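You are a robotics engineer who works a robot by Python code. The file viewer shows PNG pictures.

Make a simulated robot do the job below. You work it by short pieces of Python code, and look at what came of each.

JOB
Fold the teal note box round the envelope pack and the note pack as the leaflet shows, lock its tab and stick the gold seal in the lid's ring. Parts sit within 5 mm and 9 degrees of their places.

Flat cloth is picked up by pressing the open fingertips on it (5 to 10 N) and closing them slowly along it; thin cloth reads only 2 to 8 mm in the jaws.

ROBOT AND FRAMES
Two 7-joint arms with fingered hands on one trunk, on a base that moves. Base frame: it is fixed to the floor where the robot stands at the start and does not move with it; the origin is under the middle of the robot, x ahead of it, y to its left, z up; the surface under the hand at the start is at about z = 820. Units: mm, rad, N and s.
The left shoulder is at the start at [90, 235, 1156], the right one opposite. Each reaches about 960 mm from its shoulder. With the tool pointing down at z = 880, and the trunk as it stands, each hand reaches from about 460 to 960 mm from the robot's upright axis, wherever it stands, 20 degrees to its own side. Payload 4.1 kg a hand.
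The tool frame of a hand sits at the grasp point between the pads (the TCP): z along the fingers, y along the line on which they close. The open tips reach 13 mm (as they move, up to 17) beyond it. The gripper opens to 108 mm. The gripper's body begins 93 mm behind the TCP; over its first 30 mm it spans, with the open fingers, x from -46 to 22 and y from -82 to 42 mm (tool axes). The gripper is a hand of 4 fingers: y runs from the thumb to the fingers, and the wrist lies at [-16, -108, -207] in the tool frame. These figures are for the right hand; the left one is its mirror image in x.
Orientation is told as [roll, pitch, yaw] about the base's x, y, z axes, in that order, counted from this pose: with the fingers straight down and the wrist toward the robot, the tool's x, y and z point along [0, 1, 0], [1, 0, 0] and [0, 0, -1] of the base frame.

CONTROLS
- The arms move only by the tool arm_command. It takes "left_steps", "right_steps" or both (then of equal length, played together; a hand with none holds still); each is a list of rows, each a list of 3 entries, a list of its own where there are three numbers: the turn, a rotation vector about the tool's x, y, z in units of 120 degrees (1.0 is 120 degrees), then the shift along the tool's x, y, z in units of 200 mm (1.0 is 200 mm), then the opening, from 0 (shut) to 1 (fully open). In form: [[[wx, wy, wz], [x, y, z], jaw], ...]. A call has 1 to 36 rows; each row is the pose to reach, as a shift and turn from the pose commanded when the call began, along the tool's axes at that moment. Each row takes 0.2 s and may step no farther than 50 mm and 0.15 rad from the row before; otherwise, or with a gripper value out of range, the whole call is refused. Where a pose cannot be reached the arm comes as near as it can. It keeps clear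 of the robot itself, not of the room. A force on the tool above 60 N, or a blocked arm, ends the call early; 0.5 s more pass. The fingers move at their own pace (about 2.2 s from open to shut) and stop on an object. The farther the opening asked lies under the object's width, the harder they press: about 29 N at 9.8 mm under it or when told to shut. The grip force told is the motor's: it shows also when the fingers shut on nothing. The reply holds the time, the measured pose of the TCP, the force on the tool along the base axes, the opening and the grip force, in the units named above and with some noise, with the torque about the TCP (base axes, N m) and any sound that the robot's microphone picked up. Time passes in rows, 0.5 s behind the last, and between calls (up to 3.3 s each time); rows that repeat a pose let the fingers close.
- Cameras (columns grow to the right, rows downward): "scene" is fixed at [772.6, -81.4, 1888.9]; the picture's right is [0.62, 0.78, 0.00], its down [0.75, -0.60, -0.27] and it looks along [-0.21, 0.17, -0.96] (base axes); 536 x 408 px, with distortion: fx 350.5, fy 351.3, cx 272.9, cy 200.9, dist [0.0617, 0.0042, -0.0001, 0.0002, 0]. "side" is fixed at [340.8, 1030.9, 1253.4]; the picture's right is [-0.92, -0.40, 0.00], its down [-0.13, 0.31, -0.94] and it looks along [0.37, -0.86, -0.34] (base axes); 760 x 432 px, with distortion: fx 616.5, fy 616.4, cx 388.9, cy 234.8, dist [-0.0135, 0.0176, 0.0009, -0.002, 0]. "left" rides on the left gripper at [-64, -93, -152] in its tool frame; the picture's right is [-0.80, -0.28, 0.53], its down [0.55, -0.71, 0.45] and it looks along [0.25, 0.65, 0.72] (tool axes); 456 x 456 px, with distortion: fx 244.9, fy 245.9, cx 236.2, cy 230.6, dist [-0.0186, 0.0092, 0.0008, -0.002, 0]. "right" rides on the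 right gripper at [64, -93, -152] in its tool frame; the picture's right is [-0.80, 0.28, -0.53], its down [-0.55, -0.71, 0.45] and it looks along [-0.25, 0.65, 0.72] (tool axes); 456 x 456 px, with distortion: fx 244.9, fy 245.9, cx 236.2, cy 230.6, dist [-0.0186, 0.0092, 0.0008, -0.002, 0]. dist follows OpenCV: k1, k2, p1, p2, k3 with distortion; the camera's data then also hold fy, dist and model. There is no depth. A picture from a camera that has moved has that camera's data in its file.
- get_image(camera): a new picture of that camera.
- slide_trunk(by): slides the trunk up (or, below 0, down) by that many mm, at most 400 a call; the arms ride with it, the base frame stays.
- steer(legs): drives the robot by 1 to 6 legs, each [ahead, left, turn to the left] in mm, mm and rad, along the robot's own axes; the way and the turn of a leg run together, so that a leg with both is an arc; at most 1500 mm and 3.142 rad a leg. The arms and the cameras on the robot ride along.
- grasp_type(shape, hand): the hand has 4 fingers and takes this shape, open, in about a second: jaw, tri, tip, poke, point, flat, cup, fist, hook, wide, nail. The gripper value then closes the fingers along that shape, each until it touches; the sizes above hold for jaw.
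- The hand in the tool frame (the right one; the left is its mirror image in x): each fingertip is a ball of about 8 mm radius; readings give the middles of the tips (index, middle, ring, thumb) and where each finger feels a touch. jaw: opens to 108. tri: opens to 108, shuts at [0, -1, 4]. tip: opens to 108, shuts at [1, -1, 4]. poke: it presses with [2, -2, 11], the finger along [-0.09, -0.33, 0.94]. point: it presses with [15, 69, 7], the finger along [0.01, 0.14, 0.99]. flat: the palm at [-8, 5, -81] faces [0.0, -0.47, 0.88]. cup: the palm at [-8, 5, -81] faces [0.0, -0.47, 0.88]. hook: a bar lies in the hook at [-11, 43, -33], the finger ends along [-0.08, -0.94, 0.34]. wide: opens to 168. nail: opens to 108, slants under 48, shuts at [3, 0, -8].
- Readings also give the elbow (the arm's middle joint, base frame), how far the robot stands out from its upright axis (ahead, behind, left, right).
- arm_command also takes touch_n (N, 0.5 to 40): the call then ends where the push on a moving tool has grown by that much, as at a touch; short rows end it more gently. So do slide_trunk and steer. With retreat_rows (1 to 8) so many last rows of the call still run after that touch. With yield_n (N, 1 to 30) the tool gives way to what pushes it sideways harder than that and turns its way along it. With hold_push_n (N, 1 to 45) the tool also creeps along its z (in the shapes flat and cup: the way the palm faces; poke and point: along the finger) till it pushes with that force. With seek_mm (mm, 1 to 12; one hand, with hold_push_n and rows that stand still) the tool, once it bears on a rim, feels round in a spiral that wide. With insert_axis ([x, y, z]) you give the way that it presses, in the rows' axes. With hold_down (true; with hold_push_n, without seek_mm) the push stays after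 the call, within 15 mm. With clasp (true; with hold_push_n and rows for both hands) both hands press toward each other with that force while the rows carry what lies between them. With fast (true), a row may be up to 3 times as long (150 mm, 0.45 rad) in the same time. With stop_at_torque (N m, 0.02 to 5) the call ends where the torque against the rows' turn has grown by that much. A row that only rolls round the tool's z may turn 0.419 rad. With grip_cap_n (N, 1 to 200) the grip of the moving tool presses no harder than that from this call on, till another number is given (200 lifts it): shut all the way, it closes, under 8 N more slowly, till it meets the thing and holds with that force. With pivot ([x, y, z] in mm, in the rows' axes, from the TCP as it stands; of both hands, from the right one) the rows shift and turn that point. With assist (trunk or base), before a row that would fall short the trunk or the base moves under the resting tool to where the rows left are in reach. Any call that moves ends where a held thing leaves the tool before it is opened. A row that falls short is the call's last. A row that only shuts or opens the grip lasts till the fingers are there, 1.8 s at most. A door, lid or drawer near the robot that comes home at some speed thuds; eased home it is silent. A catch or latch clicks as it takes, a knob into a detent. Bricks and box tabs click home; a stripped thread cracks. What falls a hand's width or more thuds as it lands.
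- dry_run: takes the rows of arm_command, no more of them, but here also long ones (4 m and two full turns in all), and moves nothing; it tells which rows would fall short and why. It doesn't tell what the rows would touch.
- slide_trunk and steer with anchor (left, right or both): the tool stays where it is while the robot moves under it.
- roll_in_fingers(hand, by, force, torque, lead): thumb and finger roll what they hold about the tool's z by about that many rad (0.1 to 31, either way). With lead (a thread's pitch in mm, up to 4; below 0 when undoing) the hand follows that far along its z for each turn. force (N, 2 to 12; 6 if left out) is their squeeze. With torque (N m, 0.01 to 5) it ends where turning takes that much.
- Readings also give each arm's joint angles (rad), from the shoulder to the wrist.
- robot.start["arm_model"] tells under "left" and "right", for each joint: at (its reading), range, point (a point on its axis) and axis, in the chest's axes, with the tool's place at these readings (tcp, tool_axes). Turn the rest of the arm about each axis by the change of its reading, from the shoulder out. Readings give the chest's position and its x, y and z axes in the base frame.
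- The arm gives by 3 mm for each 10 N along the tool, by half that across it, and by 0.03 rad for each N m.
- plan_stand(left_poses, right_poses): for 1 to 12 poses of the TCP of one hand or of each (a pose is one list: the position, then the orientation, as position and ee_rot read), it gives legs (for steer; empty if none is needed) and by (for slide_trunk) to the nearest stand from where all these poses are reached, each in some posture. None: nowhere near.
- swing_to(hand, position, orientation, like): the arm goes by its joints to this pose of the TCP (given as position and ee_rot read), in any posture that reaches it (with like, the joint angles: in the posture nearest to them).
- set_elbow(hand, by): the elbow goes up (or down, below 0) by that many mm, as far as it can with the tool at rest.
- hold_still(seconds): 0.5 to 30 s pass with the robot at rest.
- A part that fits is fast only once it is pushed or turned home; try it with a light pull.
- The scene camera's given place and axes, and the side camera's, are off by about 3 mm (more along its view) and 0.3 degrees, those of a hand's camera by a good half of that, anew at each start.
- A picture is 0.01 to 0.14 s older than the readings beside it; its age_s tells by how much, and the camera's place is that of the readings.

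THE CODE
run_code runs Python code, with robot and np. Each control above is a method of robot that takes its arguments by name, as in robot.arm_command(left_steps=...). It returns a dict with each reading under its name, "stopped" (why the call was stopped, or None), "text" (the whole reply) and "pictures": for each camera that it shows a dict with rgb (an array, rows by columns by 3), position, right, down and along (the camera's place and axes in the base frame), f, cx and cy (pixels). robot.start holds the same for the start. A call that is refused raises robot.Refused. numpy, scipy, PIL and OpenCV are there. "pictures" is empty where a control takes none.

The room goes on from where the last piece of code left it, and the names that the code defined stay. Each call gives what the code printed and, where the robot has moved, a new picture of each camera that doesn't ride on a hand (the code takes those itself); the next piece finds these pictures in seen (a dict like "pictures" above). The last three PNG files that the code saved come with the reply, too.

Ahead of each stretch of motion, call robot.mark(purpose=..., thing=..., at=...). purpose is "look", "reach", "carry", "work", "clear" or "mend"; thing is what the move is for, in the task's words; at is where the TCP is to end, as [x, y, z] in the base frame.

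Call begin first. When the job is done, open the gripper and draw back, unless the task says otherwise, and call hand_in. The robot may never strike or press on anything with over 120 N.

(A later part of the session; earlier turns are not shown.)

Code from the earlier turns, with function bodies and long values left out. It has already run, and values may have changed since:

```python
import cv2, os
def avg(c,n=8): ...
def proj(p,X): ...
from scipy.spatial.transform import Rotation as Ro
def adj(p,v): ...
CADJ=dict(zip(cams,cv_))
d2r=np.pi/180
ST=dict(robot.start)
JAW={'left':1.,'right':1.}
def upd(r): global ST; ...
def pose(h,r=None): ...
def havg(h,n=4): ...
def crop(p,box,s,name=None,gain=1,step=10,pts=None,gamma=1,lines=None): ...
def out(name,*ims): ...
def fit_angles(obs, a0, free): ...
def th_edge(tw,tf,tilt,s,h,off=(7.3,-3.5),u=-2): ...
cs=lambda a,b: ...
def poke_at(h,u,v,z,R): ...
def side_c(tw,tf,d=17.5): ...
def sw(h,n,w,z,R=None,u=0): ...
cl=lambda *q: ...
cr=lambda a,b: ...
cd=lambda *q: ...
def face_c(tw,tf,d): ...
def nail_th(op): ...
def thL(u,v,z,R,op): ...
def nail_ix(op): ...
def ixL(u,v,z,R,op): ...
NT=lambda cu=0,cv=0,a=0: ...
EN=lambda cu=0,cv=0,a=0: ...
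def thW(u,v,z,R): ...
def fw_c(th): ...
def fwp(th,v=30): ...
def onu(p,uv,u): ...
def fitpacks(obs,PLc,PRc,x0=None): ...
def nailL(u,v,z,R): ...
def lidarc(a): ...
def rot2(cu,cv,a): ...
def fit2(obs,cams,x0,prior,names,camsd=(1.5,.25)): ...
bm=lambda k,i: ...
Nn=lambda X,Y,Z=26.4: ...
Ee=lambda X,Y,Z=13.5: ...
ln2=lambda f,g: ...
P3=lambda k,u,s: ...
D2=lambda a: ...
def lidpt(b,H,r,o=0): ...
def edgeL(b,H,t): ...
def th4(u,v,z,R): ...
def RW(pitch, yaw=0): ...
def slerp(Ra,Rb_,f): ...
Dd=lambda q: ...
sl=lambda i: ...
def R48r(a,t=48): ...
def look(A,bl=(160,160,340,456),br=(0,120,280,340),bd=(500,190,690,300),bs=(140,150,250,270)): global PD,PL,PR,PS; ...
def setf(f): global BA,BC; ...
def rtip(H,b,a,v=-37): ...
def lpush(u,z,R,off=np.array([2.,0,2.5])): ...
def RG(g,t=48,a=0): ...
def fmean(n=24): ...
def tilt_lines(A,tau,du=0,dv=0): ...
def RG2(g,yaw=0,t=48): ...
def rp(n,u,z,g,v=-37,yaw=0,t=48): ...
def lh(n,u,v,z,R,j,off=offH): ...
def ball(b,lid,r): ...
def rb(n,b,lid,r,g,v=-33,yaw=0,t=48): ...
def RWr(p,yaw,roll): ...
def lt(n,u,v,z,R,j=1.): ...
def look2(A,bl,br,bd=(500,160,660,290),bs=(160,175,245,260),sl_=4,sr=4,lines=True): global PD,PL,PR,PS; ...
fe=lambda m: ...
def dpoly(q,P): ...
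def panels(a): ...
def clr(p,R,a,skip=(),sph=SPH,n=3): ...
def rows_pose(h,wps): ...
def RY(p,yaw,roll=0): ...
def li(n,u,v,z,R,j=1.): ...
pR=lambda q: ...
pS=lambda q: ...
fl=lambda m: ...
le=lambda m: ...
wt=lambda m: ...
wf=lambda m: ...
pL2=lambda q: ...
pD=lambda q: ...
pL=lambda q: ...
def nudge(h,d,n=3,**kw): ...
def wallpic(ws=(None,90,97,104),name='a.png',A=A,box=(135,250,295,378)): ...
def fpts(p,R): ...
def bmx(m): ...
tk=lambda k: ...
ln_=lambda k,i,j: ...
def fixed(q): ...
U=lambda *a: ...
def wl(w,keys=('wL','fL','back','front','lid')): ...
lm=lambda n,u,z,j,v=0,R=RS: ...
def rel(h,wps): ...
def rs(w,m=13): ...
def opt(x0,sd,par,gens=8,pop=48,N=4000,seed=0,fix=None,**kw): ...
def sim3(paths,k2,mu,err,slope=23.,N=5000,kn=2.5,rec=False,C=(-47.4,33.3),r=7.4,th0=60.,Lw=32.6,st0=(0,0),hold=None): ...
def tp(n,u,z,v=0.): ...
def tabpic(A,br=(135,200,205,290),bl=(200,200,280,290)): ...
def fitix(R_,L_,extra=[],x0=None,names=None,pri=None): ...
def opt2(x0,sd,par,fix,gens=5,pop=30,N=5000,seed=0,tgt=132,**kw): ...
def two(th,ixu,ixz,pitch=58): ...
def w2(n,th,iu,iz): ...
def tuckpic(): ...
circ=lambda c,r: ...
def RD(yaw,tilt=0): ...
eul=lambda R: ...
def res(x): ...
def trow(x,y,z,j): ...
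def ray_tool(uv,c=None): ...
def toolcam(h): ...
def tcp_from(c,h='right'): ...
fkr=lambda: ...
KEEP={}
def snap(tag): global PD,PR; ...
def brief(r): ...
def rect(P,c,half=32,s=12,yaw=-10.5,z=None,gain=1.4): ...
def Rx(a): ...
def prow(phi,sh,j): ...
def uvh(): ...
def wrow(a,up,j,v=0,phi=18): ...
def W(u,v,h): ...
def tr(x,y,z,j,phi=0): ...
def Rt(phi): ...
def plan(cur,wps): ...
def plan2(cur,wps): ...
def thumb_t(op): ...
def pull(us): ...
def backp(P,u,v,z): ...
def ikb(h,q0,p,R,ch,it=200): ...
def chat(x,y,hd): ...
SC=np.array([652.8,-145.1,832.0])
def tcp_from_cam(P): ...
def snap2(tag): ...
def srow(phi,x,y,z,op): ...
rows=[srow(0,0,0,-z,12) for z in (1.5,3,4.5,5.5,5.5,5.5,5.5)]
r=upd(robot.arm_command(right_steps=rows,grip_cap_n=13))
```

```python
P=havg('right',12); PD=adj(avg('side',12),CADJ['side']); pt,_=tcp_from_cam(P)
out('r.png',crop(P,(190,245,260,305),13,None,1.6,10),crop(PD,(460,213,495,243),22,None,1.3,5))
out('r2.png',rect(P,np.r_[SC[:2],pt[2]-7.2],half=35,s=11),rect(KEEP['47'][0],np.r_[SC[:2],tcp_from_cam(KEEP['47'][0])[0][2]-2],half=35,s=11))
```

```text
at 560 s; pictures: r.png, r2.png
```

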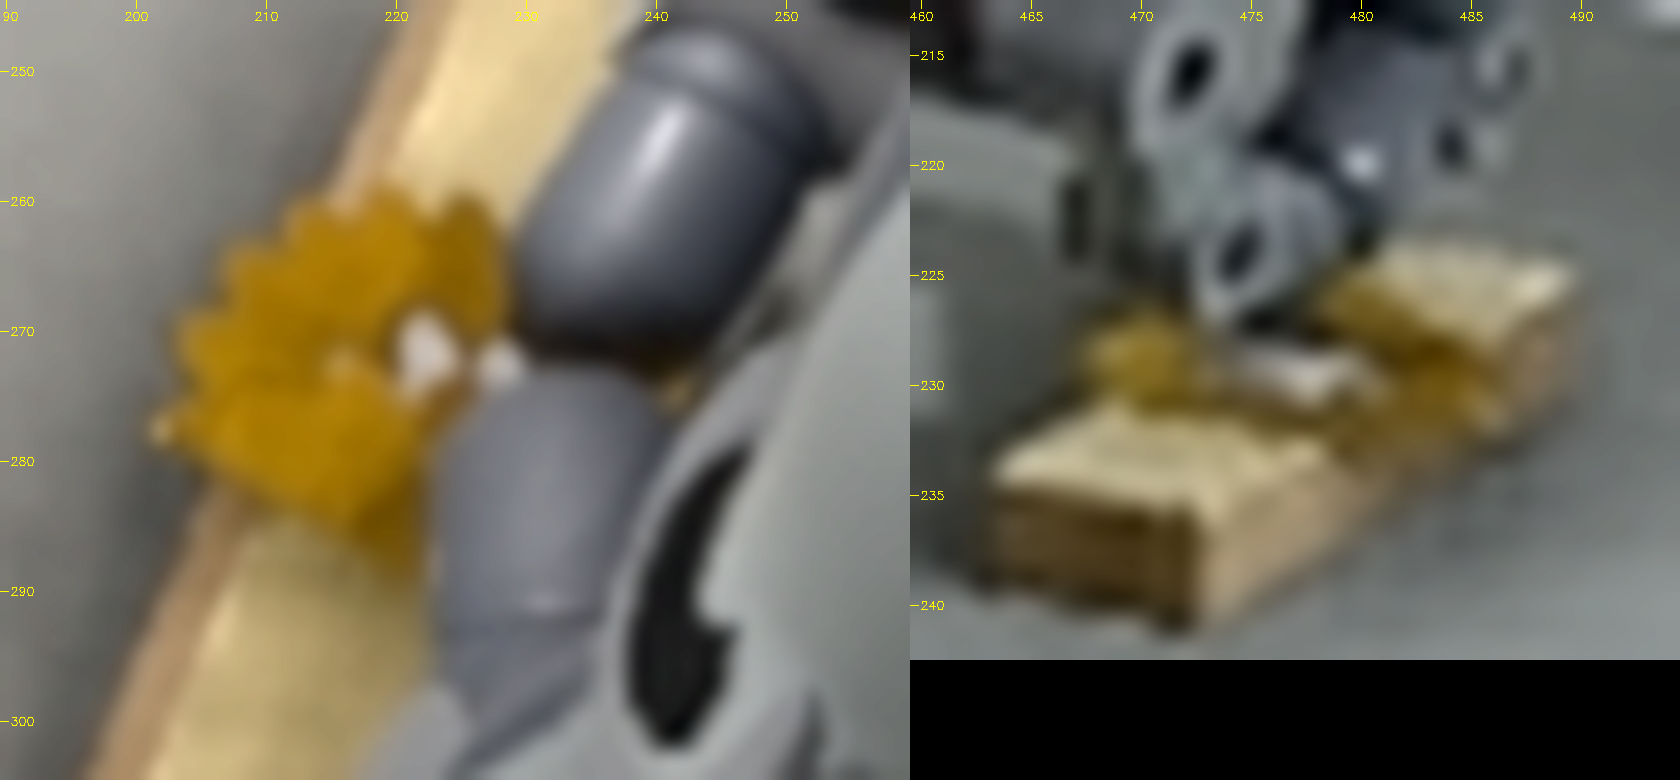

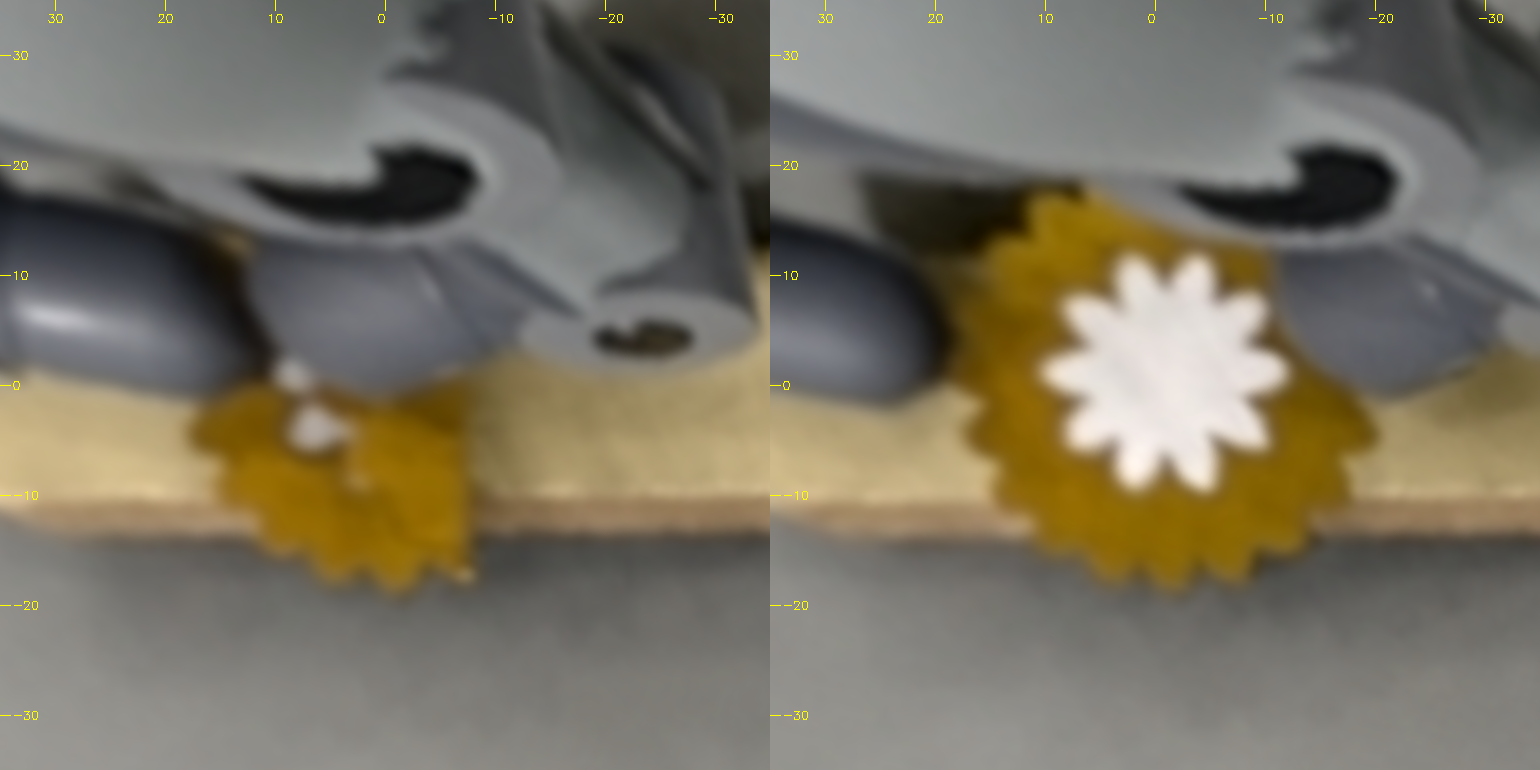

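```python
robot.mark(purpose='reach',thing='gold seal',at=[653,-153.5,832])
rows=[srow(0,0,-1,0.3,9),srow(0,0,-2.5,1.5,9),srow(0,0,-4.2,3,9),srow(0,0,-6,4.2,9),srow(0,0,-7.5,4.8,8),srow(0,0,-8,5,8)]
r=upd(robot.arm_command(right_steps=rows,grip_cap_n=13)); JAW['right']=8/108; brief(r); print(r['right_torque'],r['right_ee_rot']); snap2('49')
```

```text
561.9 fk [ 650.6 -153.7  838.7] F [-2.3, -2.3, 3.6] None op 8.3 g 0.0 tips [2.2, 12.6, -7.4] [1.0, -16.5, -7.1] touch [[6.3, 9.7, 1.7], None, None, [1.9, -9.9, -7.3]] | None
[-0.01, -0.01, -0.02] [0.0, -0.008, 1.385]
at 562 s; pictures: scene, side, z_49.png
```

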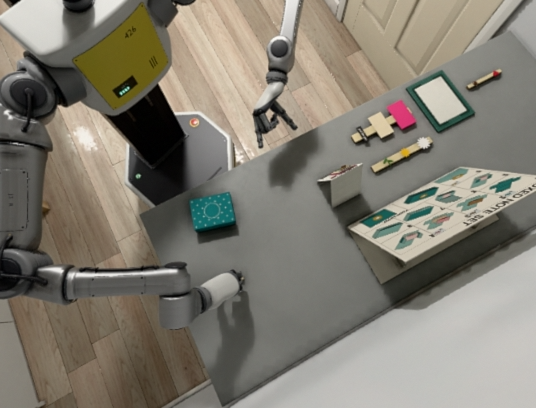

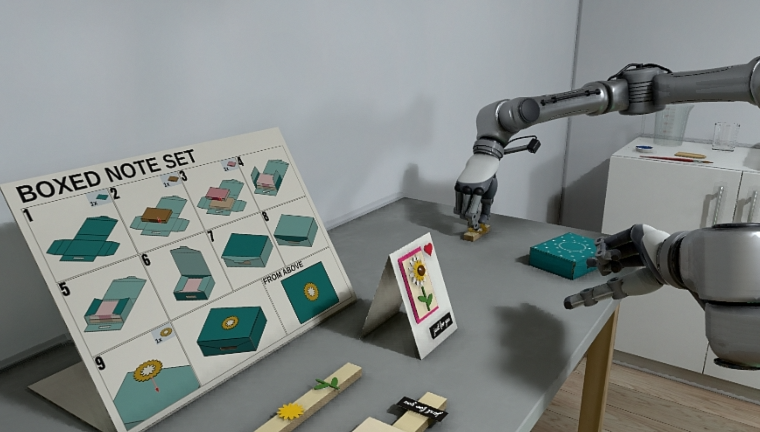

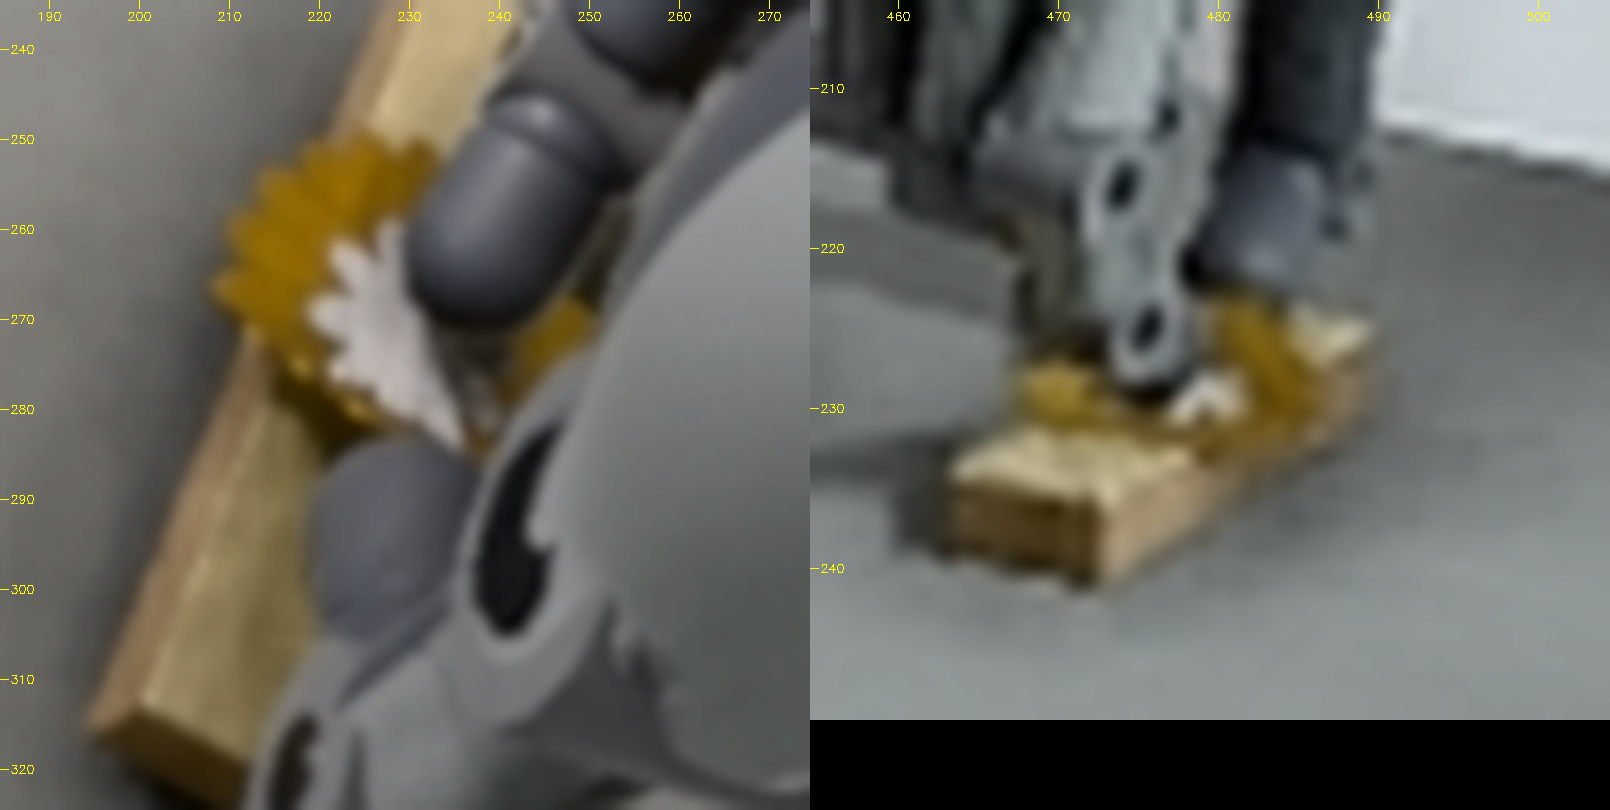

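```python
robot.mark(purpose='work',thing='gold seal',at=[653,-153.5,833])
rows=[srow(0,0,0.3,-2,8),srow(0,0,0.6,-3,4),srow(0,0,0.8,-3,0),srow(0,0,0.8,-2.2,0),srow(0,0,0.8,-1.2,0),srow(0,0,0.8,-0.6,0),srow(0,0,0.8,-0.6,0)]
r=upd(robot.arm_command(right_steps=rows,grip_cap_n=5)); JAW['right']=0; brief(r); print(r['right_torque'],r['right_ee_rot']); snap2('50')
```

```text
564.1 fk [ 652.2 -153.2  837.6] F [-1.0, -0.3, 2.3] None op 0.2 g 5.1 tips [4.1, 4.7, -7.1] [2.2, -7.5, -10.5] touch [[4.1, 0.0, -9.4], None, None, [2.3, -0.7, -8.8]] | None
[-0.01, 0.01, -0.02] [0.0, -0.008, 1.385]
at 564 s; pictures: scene, side, z_50.png
```

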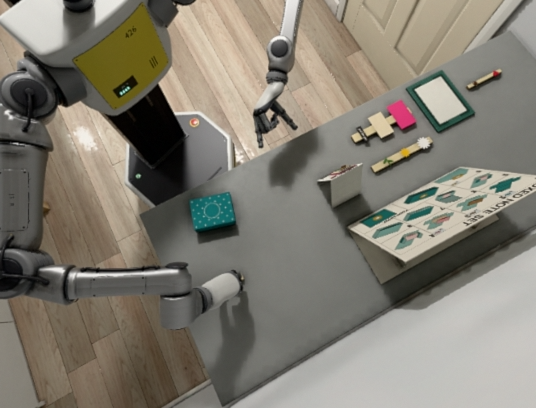

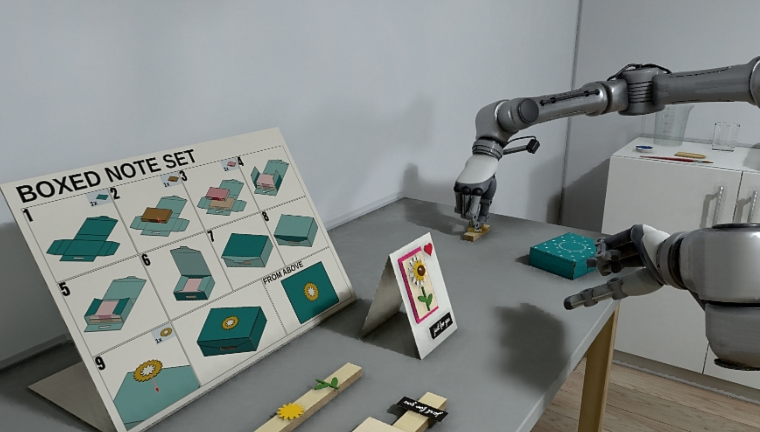

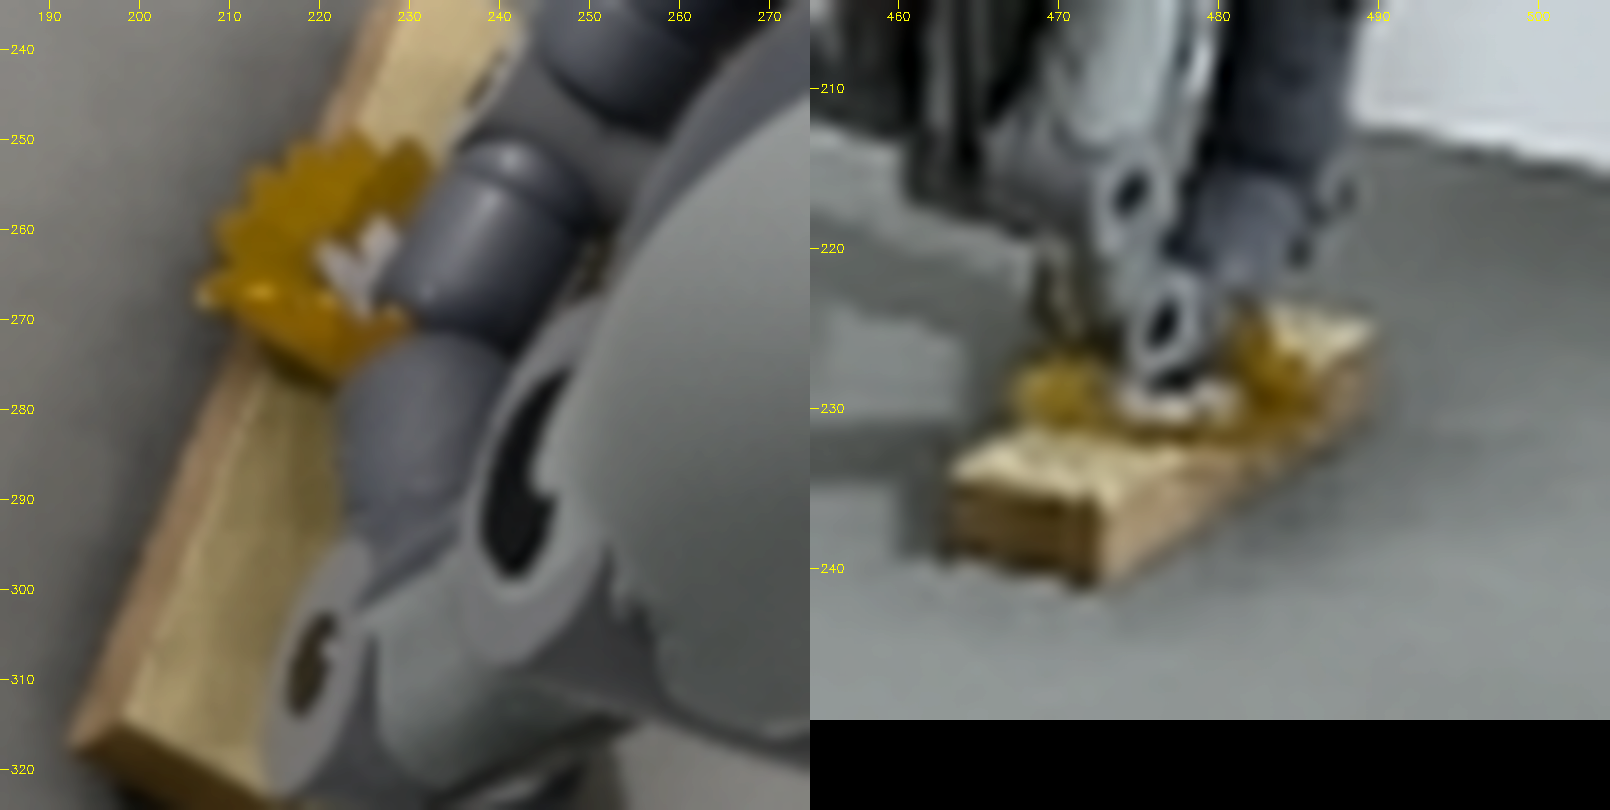

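```python
robot.mark(purpose='work',thing='gold seal',at=[653,-152.5,841])
rows=[srow(0,0,0,0,0)]*2+[srow(0,0,0.15*z,-z,0) for z in (1.5,3,4.5,6,7,7,7,7)]
r=upd(robot.arm_command(right_steps=rows,grip_cap_n=200)); brief(r); print(r['right_torque'],r['right_ee_rot']); print([l for l in r['text'].split('\n') if 'sound' in l or 'hear' in l]); snap2('51')
```

```text
566.6 fk [ 650.7 -151.2  842.9] F [-0.3, -0.1, 0.5] [-0.05, -0.02, 0.25] op 0.1 g 28.9 tips [3.7, 4.1, -8.1] [2.0, -6.4, -8.8] touch [[0.9, -0.5, -5.1], None, None, [0.1, -1.7, -5.7]] | None
[-0.03, 0.01, 0.02] [0.0, -0.008, 1.385]
[]
at 567 s; pictures: scene, side, z_51.png
```

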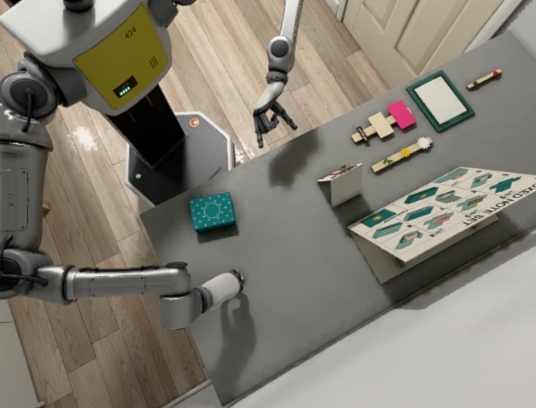

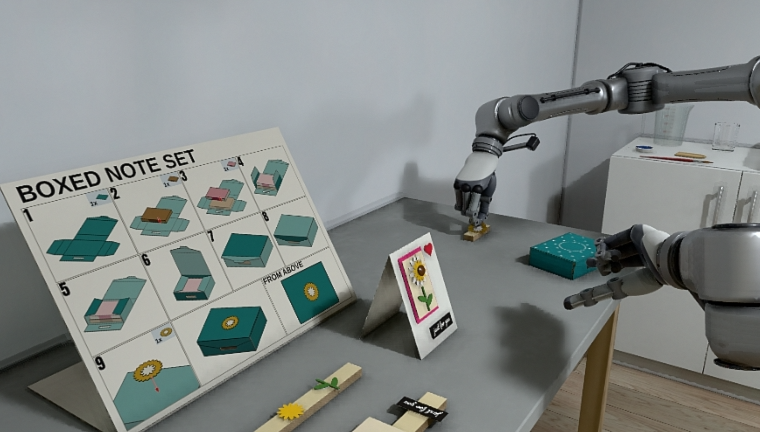

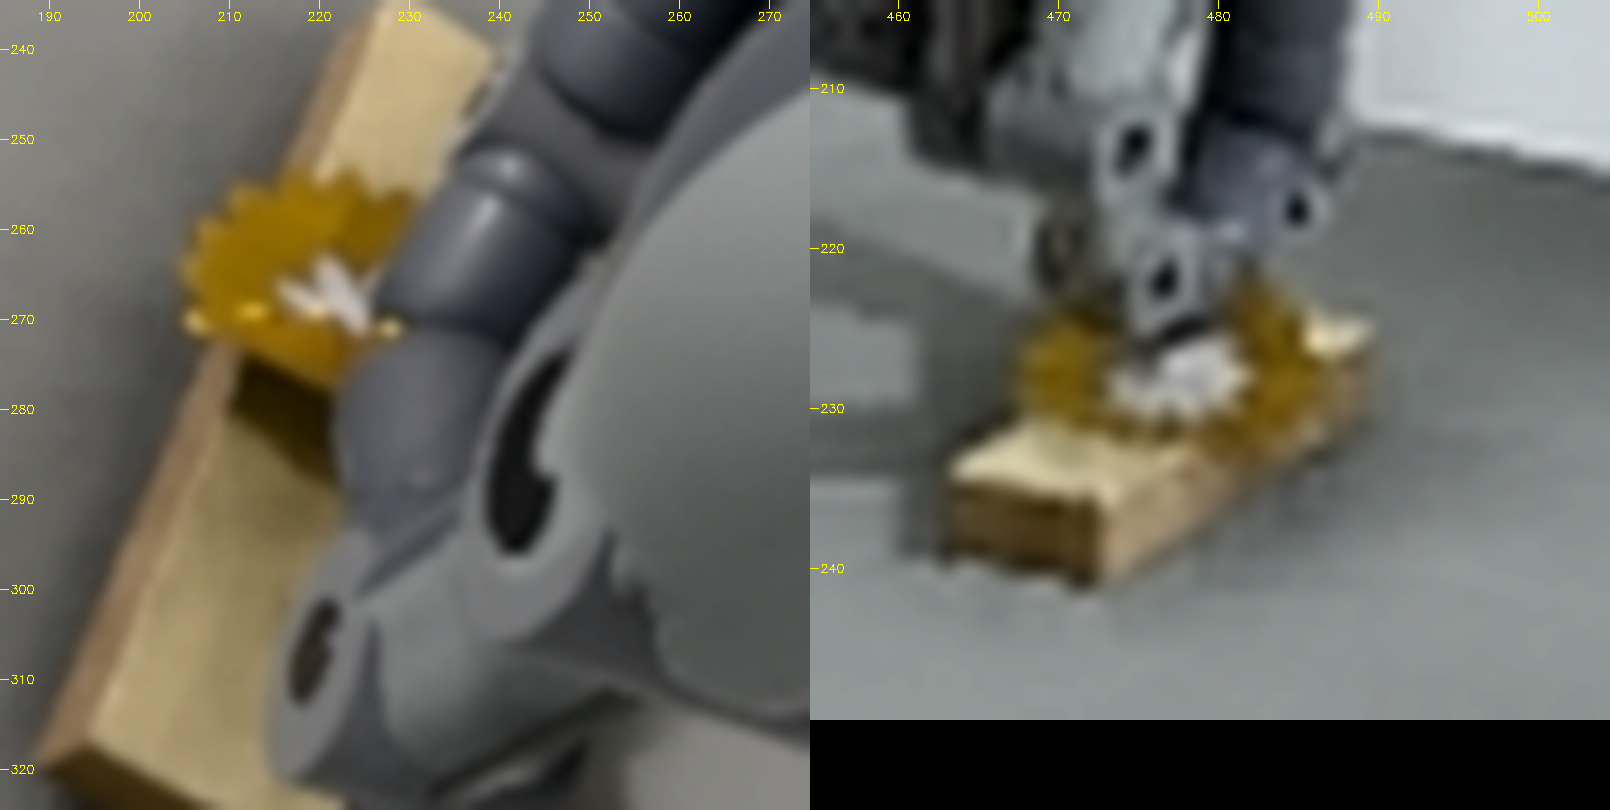

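```python
robot.mark(purpose='work',thing='gold seal',at=[655,-137,872])
rows=[srow(0,0,y,-z,0) for y,z in [(1,1.7),(2.2,3.5),(4.5,5.8),(7.3,8),(9.5,11),(11.5,15),(13.5,20),(15,26),(16,32),(16,36)]]
r=upd(robot.arm_command(right_steps=rows,touch_n=14)); brief(r); print(r['right_torque'],r['right_ee_rot']); print([l for l in r['text'].split('\n') if 'sound' in l or 'hear' in l])
P=havg('right',8); PD=adj(avg('side',8),CADJ['side']); KEEP['52']=(P,PD,fkr(),ST['right_fingertips'])
out('r.png',crop(P,(160,225,280,345),7,None,1.4,10),crop(PD,(450,185,510,245),14,None,1.3,10))
```

```text
569.2 fk [ 653.9 -136.4  879.1] F [-0.9, -0.1, -0.4] None op 0.1 g 28.9 tips [3.7, 4.1, -8.1] [2.0, -6.4, -8.8] touch [[1.3, -0.1, -5.3], None, None, [0.3, -0.2, -6.6]] | None
[0.03, -0.02, 0.0] [0.0, -0.008, 1.385]
[]
at 569 s; pictures: scene, side, r.png
```

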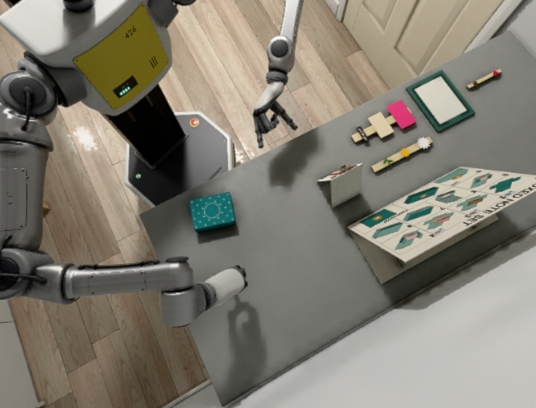

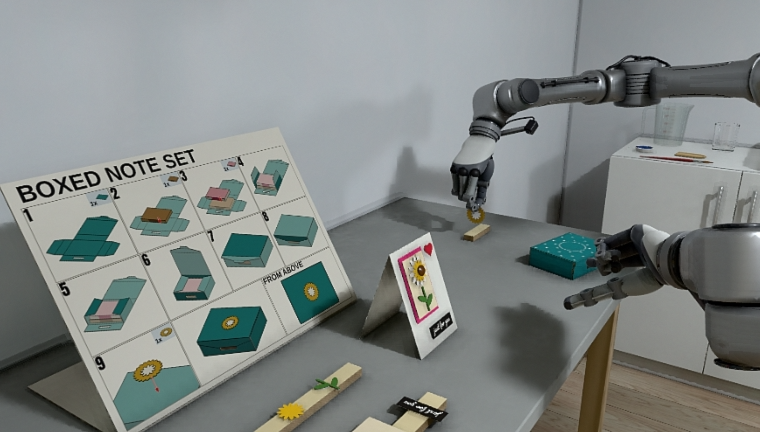

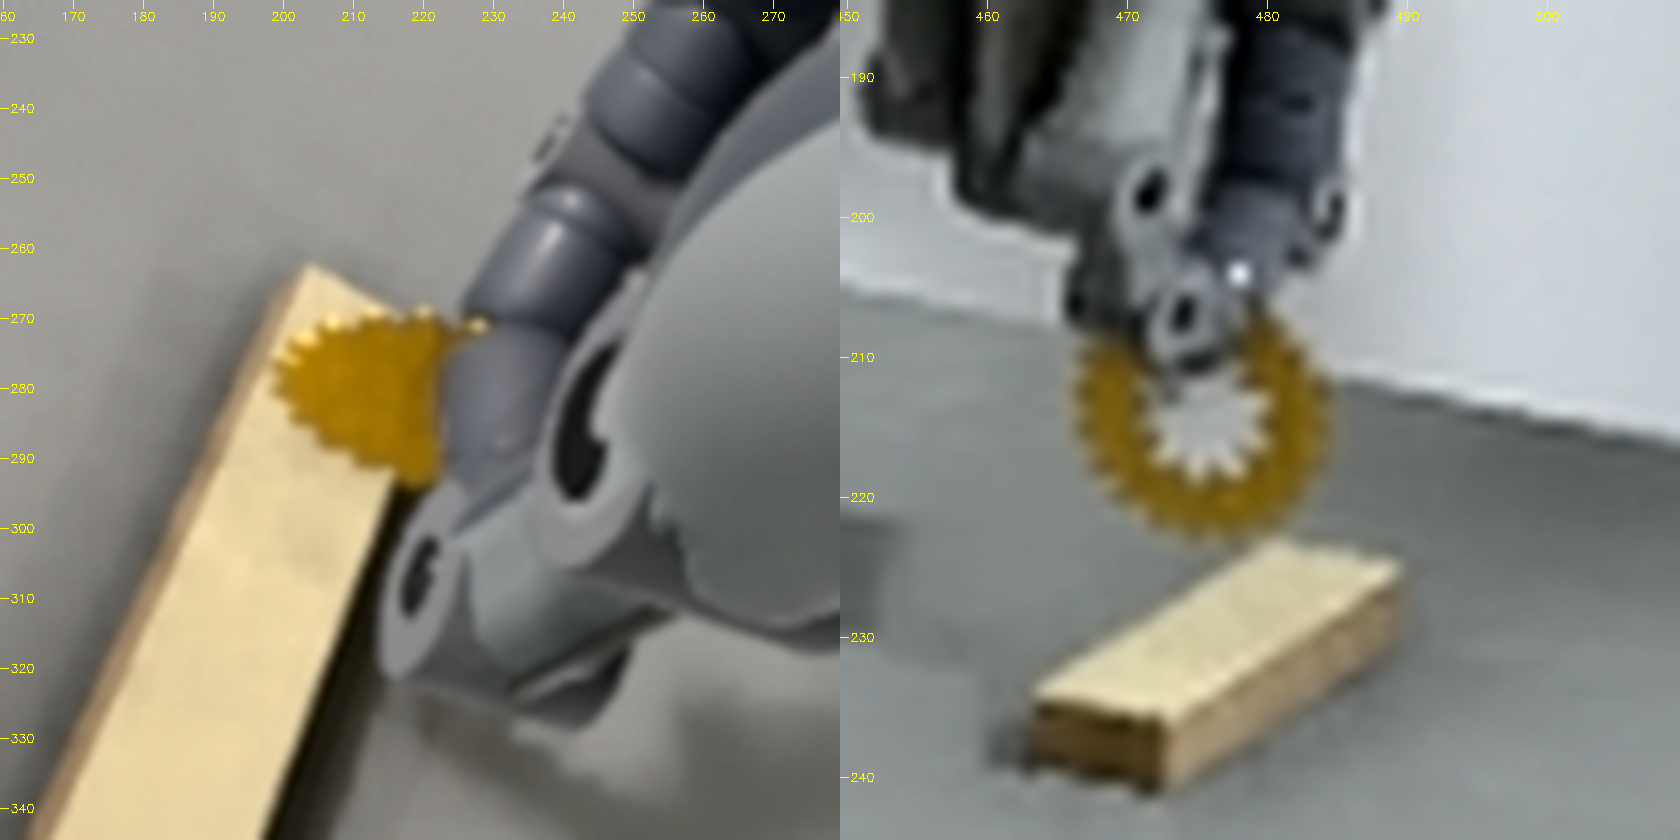

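```python
PD=avg('side',30)
out('l1.png',crop(PD,(275,255,345,330),11,None,1.3,10),crop(PD,(190,295,275,365),10,None,1.3,10))
out('l2.png',crop(PD,(125,350,175,410),12,None,1.3,10),crop(PD,(520,222,620,285),10,None,1.3,10))
PL=avg('left',4); out('l3.png',crop(PL,(0,0,456,456),2,None,1.2,0))
```

```text
at 569 s; pictures: l1.png, l2.png, l3.png
```

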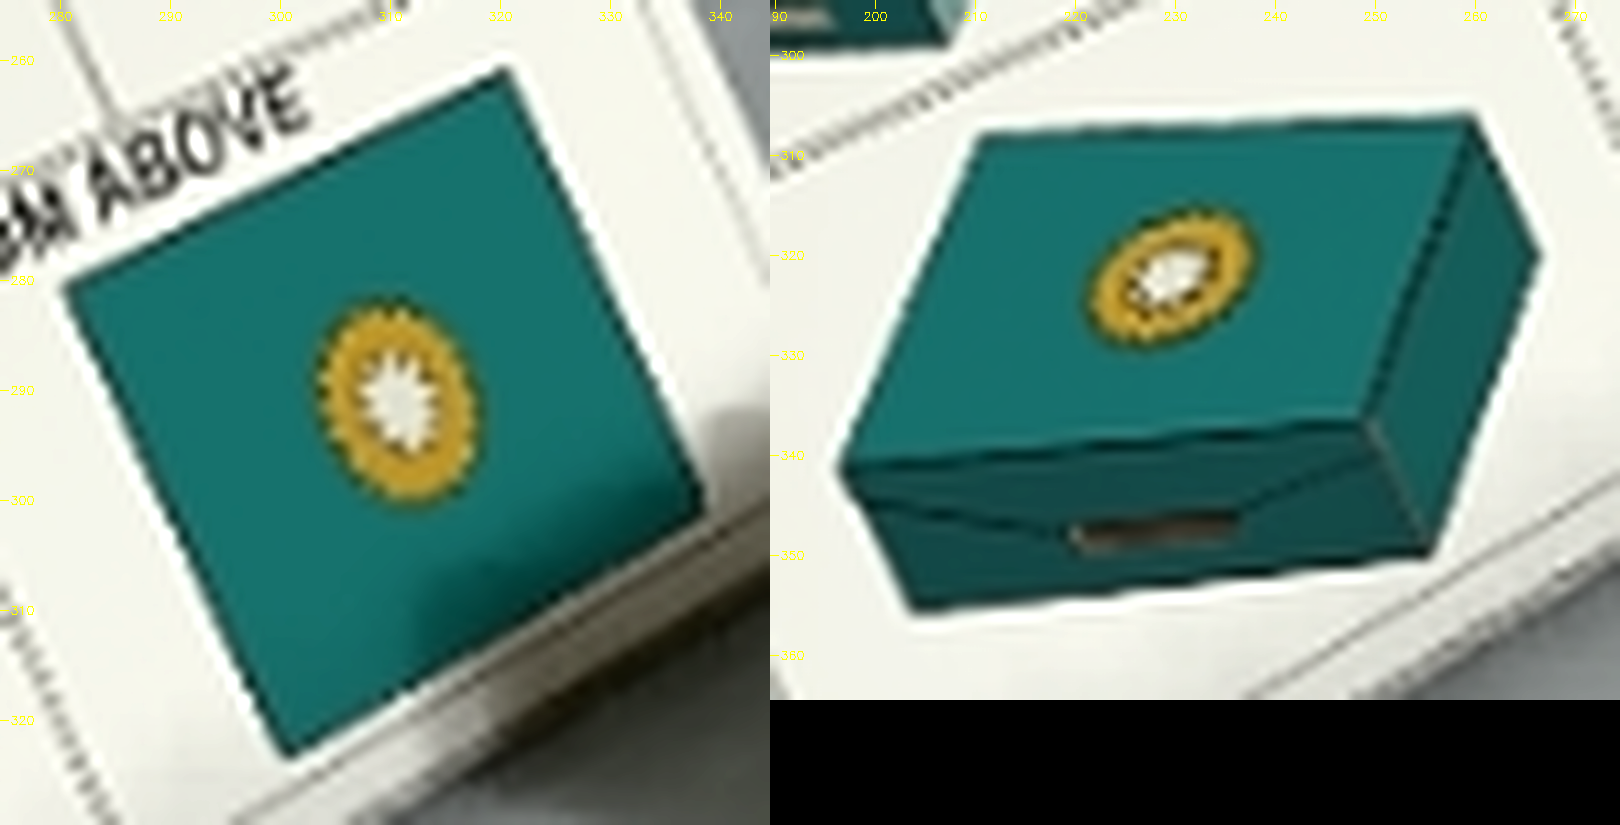

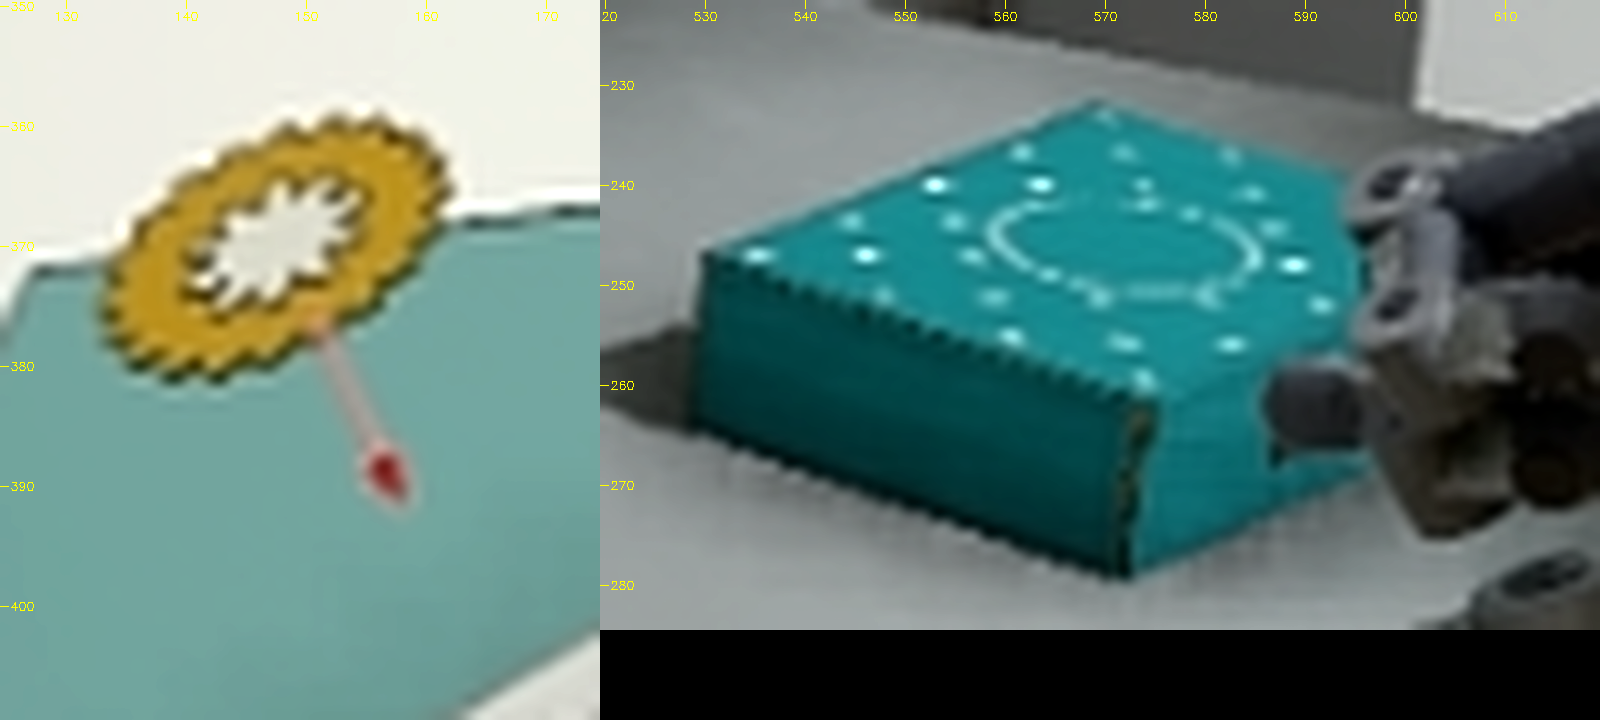

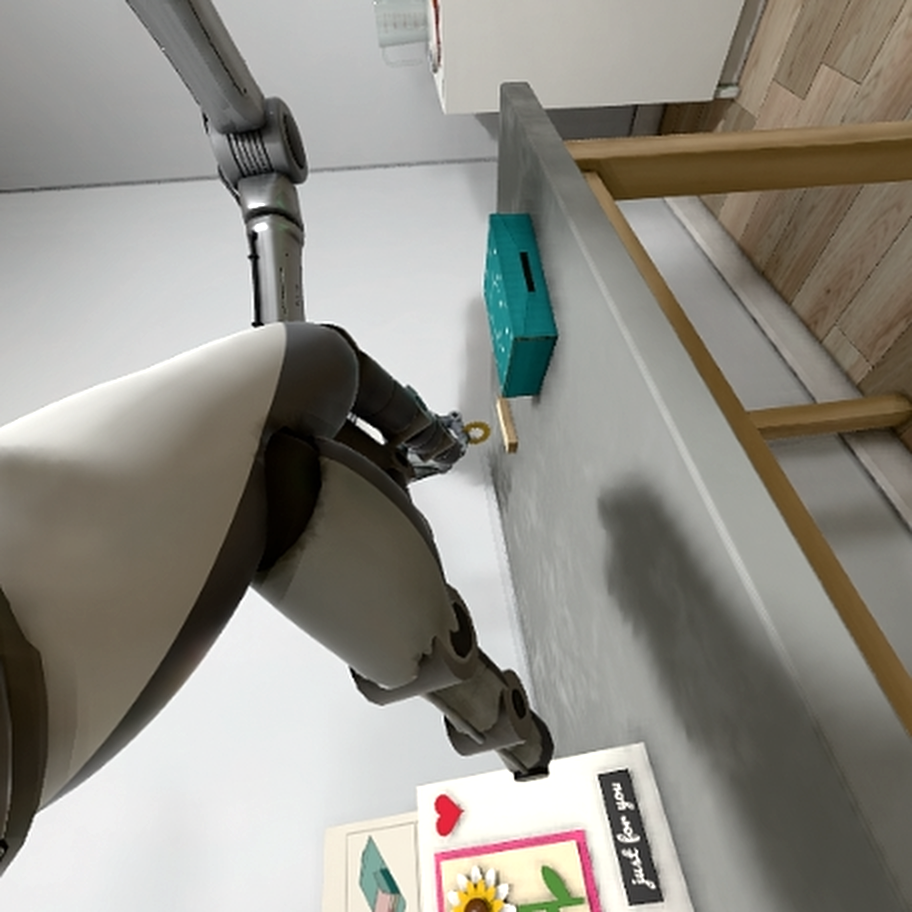

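```python
from scipy.ndimage import map_coordinates
from scipy.optimize import least_squares
def px(x,y,box=(275,255),s=11): return (x/s-0.5+box[0],y/s-0.5+box[1])
src=np.float32([px(62,287),px(508,66),px(706,513),px(288,762)])
W,H=120,100
for (W,H) in [(116,96)]:
    s=7; dst=np.float32([[0,0],[W*s,0],[W*s,H*s],[0,H*s]])
    Hm=cv2.getPerspectiveTransform(src,dst); im=cv2.warpPerspective(PD['rgb'].astype(np.float32),Hm,(W*s,H*s),flags=cv2.INTER_LANCZOS4)
    im8=np.clip(im*1.25,0,255).astype(np.uint8)
    g=im[...,2]
    yy,xx=np.mgrid[:H*s,:W*s]; m=(im[...,0]>100); cx_,cy_=xx[m&(abs(xx-W*s/2)<200)&(abs(yy-H*s/2)<200)].mean(),yy[m&(abs(xx-W*s/2)<200)&(abs(yy-H*s/2)<200)].mean(); print(cx_/s,cy_/s)
    th=np.linspace(0,2*np.pi,360,endpoint=False)
    for rr in (7,8,9,10,11):
        v=map_coordinates(g,[cy_-rr*s*np.sin(th),cx_+rr*s*np.cos(th)],order=1); F=np.fft.rfft(v)/180
        print(rr,[(k,round(abs(F[k]),1),round(-np.angle(F[k])/k/d2r,1)) for k in (8,9,10,11,12)])
out('l1.png',im8)
# fit held seal
P,PS,_,_=KEEP['52']; p,R=pose('right'); pt,_=tcp_from_cam(P); print(p,pt.round(1))
def edgepts(Pp,c0,angs,rmax,score):
    a=Pp['rgb'].astype(float); sc=score(a); o=[]
    for t in angs:
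        rs=np.arange(1,rmax,0.1); v=map_coordinates(sc,[c0[1]+rs*np.sin(t),c0[0]+rs*np.cos(t)],order=1)
        k=np.where(v>0.5*np.percentile(v,85))[0]
        o.append((c0[0]+rs[k[-1]]*np.cos(t),c0[1]+rs[k[-1]]*np.sin(t)))
    return np.array(o)
gold=lambda a:(a[...,0]-a[...,2])/(a[...,0]+a[...,2]+1)
eS=edgepts(PS,(475.3,214.3),np.r_[np.arange(-35,50,8),np.arange(100,200,8)]*d2r,11.5,lambda a:np.clip(gold(a),0,1))
eH=edgepts(P,(213,280),np.arange(62,300,8)*d2r,19,lambda a:np.clip(gold(a)-0.3,0,1))
def circ(x,n=200):
    Rs_=Ro.from_euler('xz',x[3:5]).as_matrix(); t=np.linspace(0,2*np.pi,n); return x[:3]+19.0*(np.outer(np.cos(t),Rs_[:,0])+np.outer(np.sin(t),Rs_[:,2]))
def res(x,off):
    o=[]
    for Pp,e,org,w in ((PS,eS,pt+off,1.0),(P,eH,pt,1.0)):
        q=np.array([proj(Pp,org+R@c) for c in circ(x)])
        d=np.linalg.norm(e[:,None]-q[None],axis=2).min(1); o+=list(w*d)
    return np.array(o)
for useS in (1,0):
    f=least_squares(lambda x:np.r_[res(x,np.zeros(3))*np.r_[np.full(len(eS),useS),np.ones(len(eH))],0.5*(x[1]+np.tan(x[3])*(x[2]+7)+1.0)],[2,-1,10,0,0],loss='soft_l1',f_scale=0.5); print(useS,f.x[:3].round(1),(f.x[3:]/d2r).round(1),np.abs(f.fun).mean().round(2))
    if useS: XS=f.x
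out('r.png',crop(P,(180,250,250,310),12,None,1.4,10,pts=[pt+R@c for c in circ(XS,40)]),crop(PS,(460,198,492,230),22,None,1.3,10,pts=[pt+R@c for c in circ(XS,40)]))
```

```text
58.18397587327092 47.6418608951246
7 [(8, np.float32(17.4), np.float32(-5.0)), (9, np.float32(4.5), np.float32(3.9)), (10, np.float32(10.7), np.float32(-1.0)), (11, np.float32(3.6), np.float32(2.7)), (12, np.float32(2.3), np.float32(-9.1))]
8 [(8, np.float32(18.2), np.float32(-7.2)), (9, np.float32(3.3), np.float32(2.6)), (10, np.float32(15.7), np.float32(-0.7)), (11, np.float32(6.0), np.float32(4.0)), (12, np.float32(4.4), np.float32(-8.5))]
9 [(8, np.float32(15.3), np.float32(-9.9)), (9, np.float32(2.2), np.float32(-4.7)), (10, np.float32(14.4), np.float32(-0.3)), (11, np.float32(7.2), np.float32(5.5)), (12, np.float32(5.7), np.float32(-8.1))]
10 [(8, np.float32(10.1), np.float32(-11.8)), (9, np.float32(3.3), np.float32(-9.6)), (10, np.float32(7.0), np.float32(0.4)), (11, np.float32(6.4), np.float32(6.9)), (12, np.float32(5.0), np.float32(-8.3))]
11 [(8, np.float32(3.7), np.float32(-11.4)), (9, np.float32(1.8), np.float32(-12.1)), (10, np.float32(0.7), np.float32(11.4)), (11, np.float32(3.8), np.float32(8.4)), (12, np.float32(2.8), np.float32(-9.9))]
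[ 659.3 -136.3  875.5] [ 659.6 -136.3  877.7]
1 [ 2.  -3.1  6.5] [-1.8 -4. ] 0.52
0 [ 0.8 -0.7 10.2] [-0.5 -5.4] 0.3
at 569 s; pictures: l1.png, r.png
```

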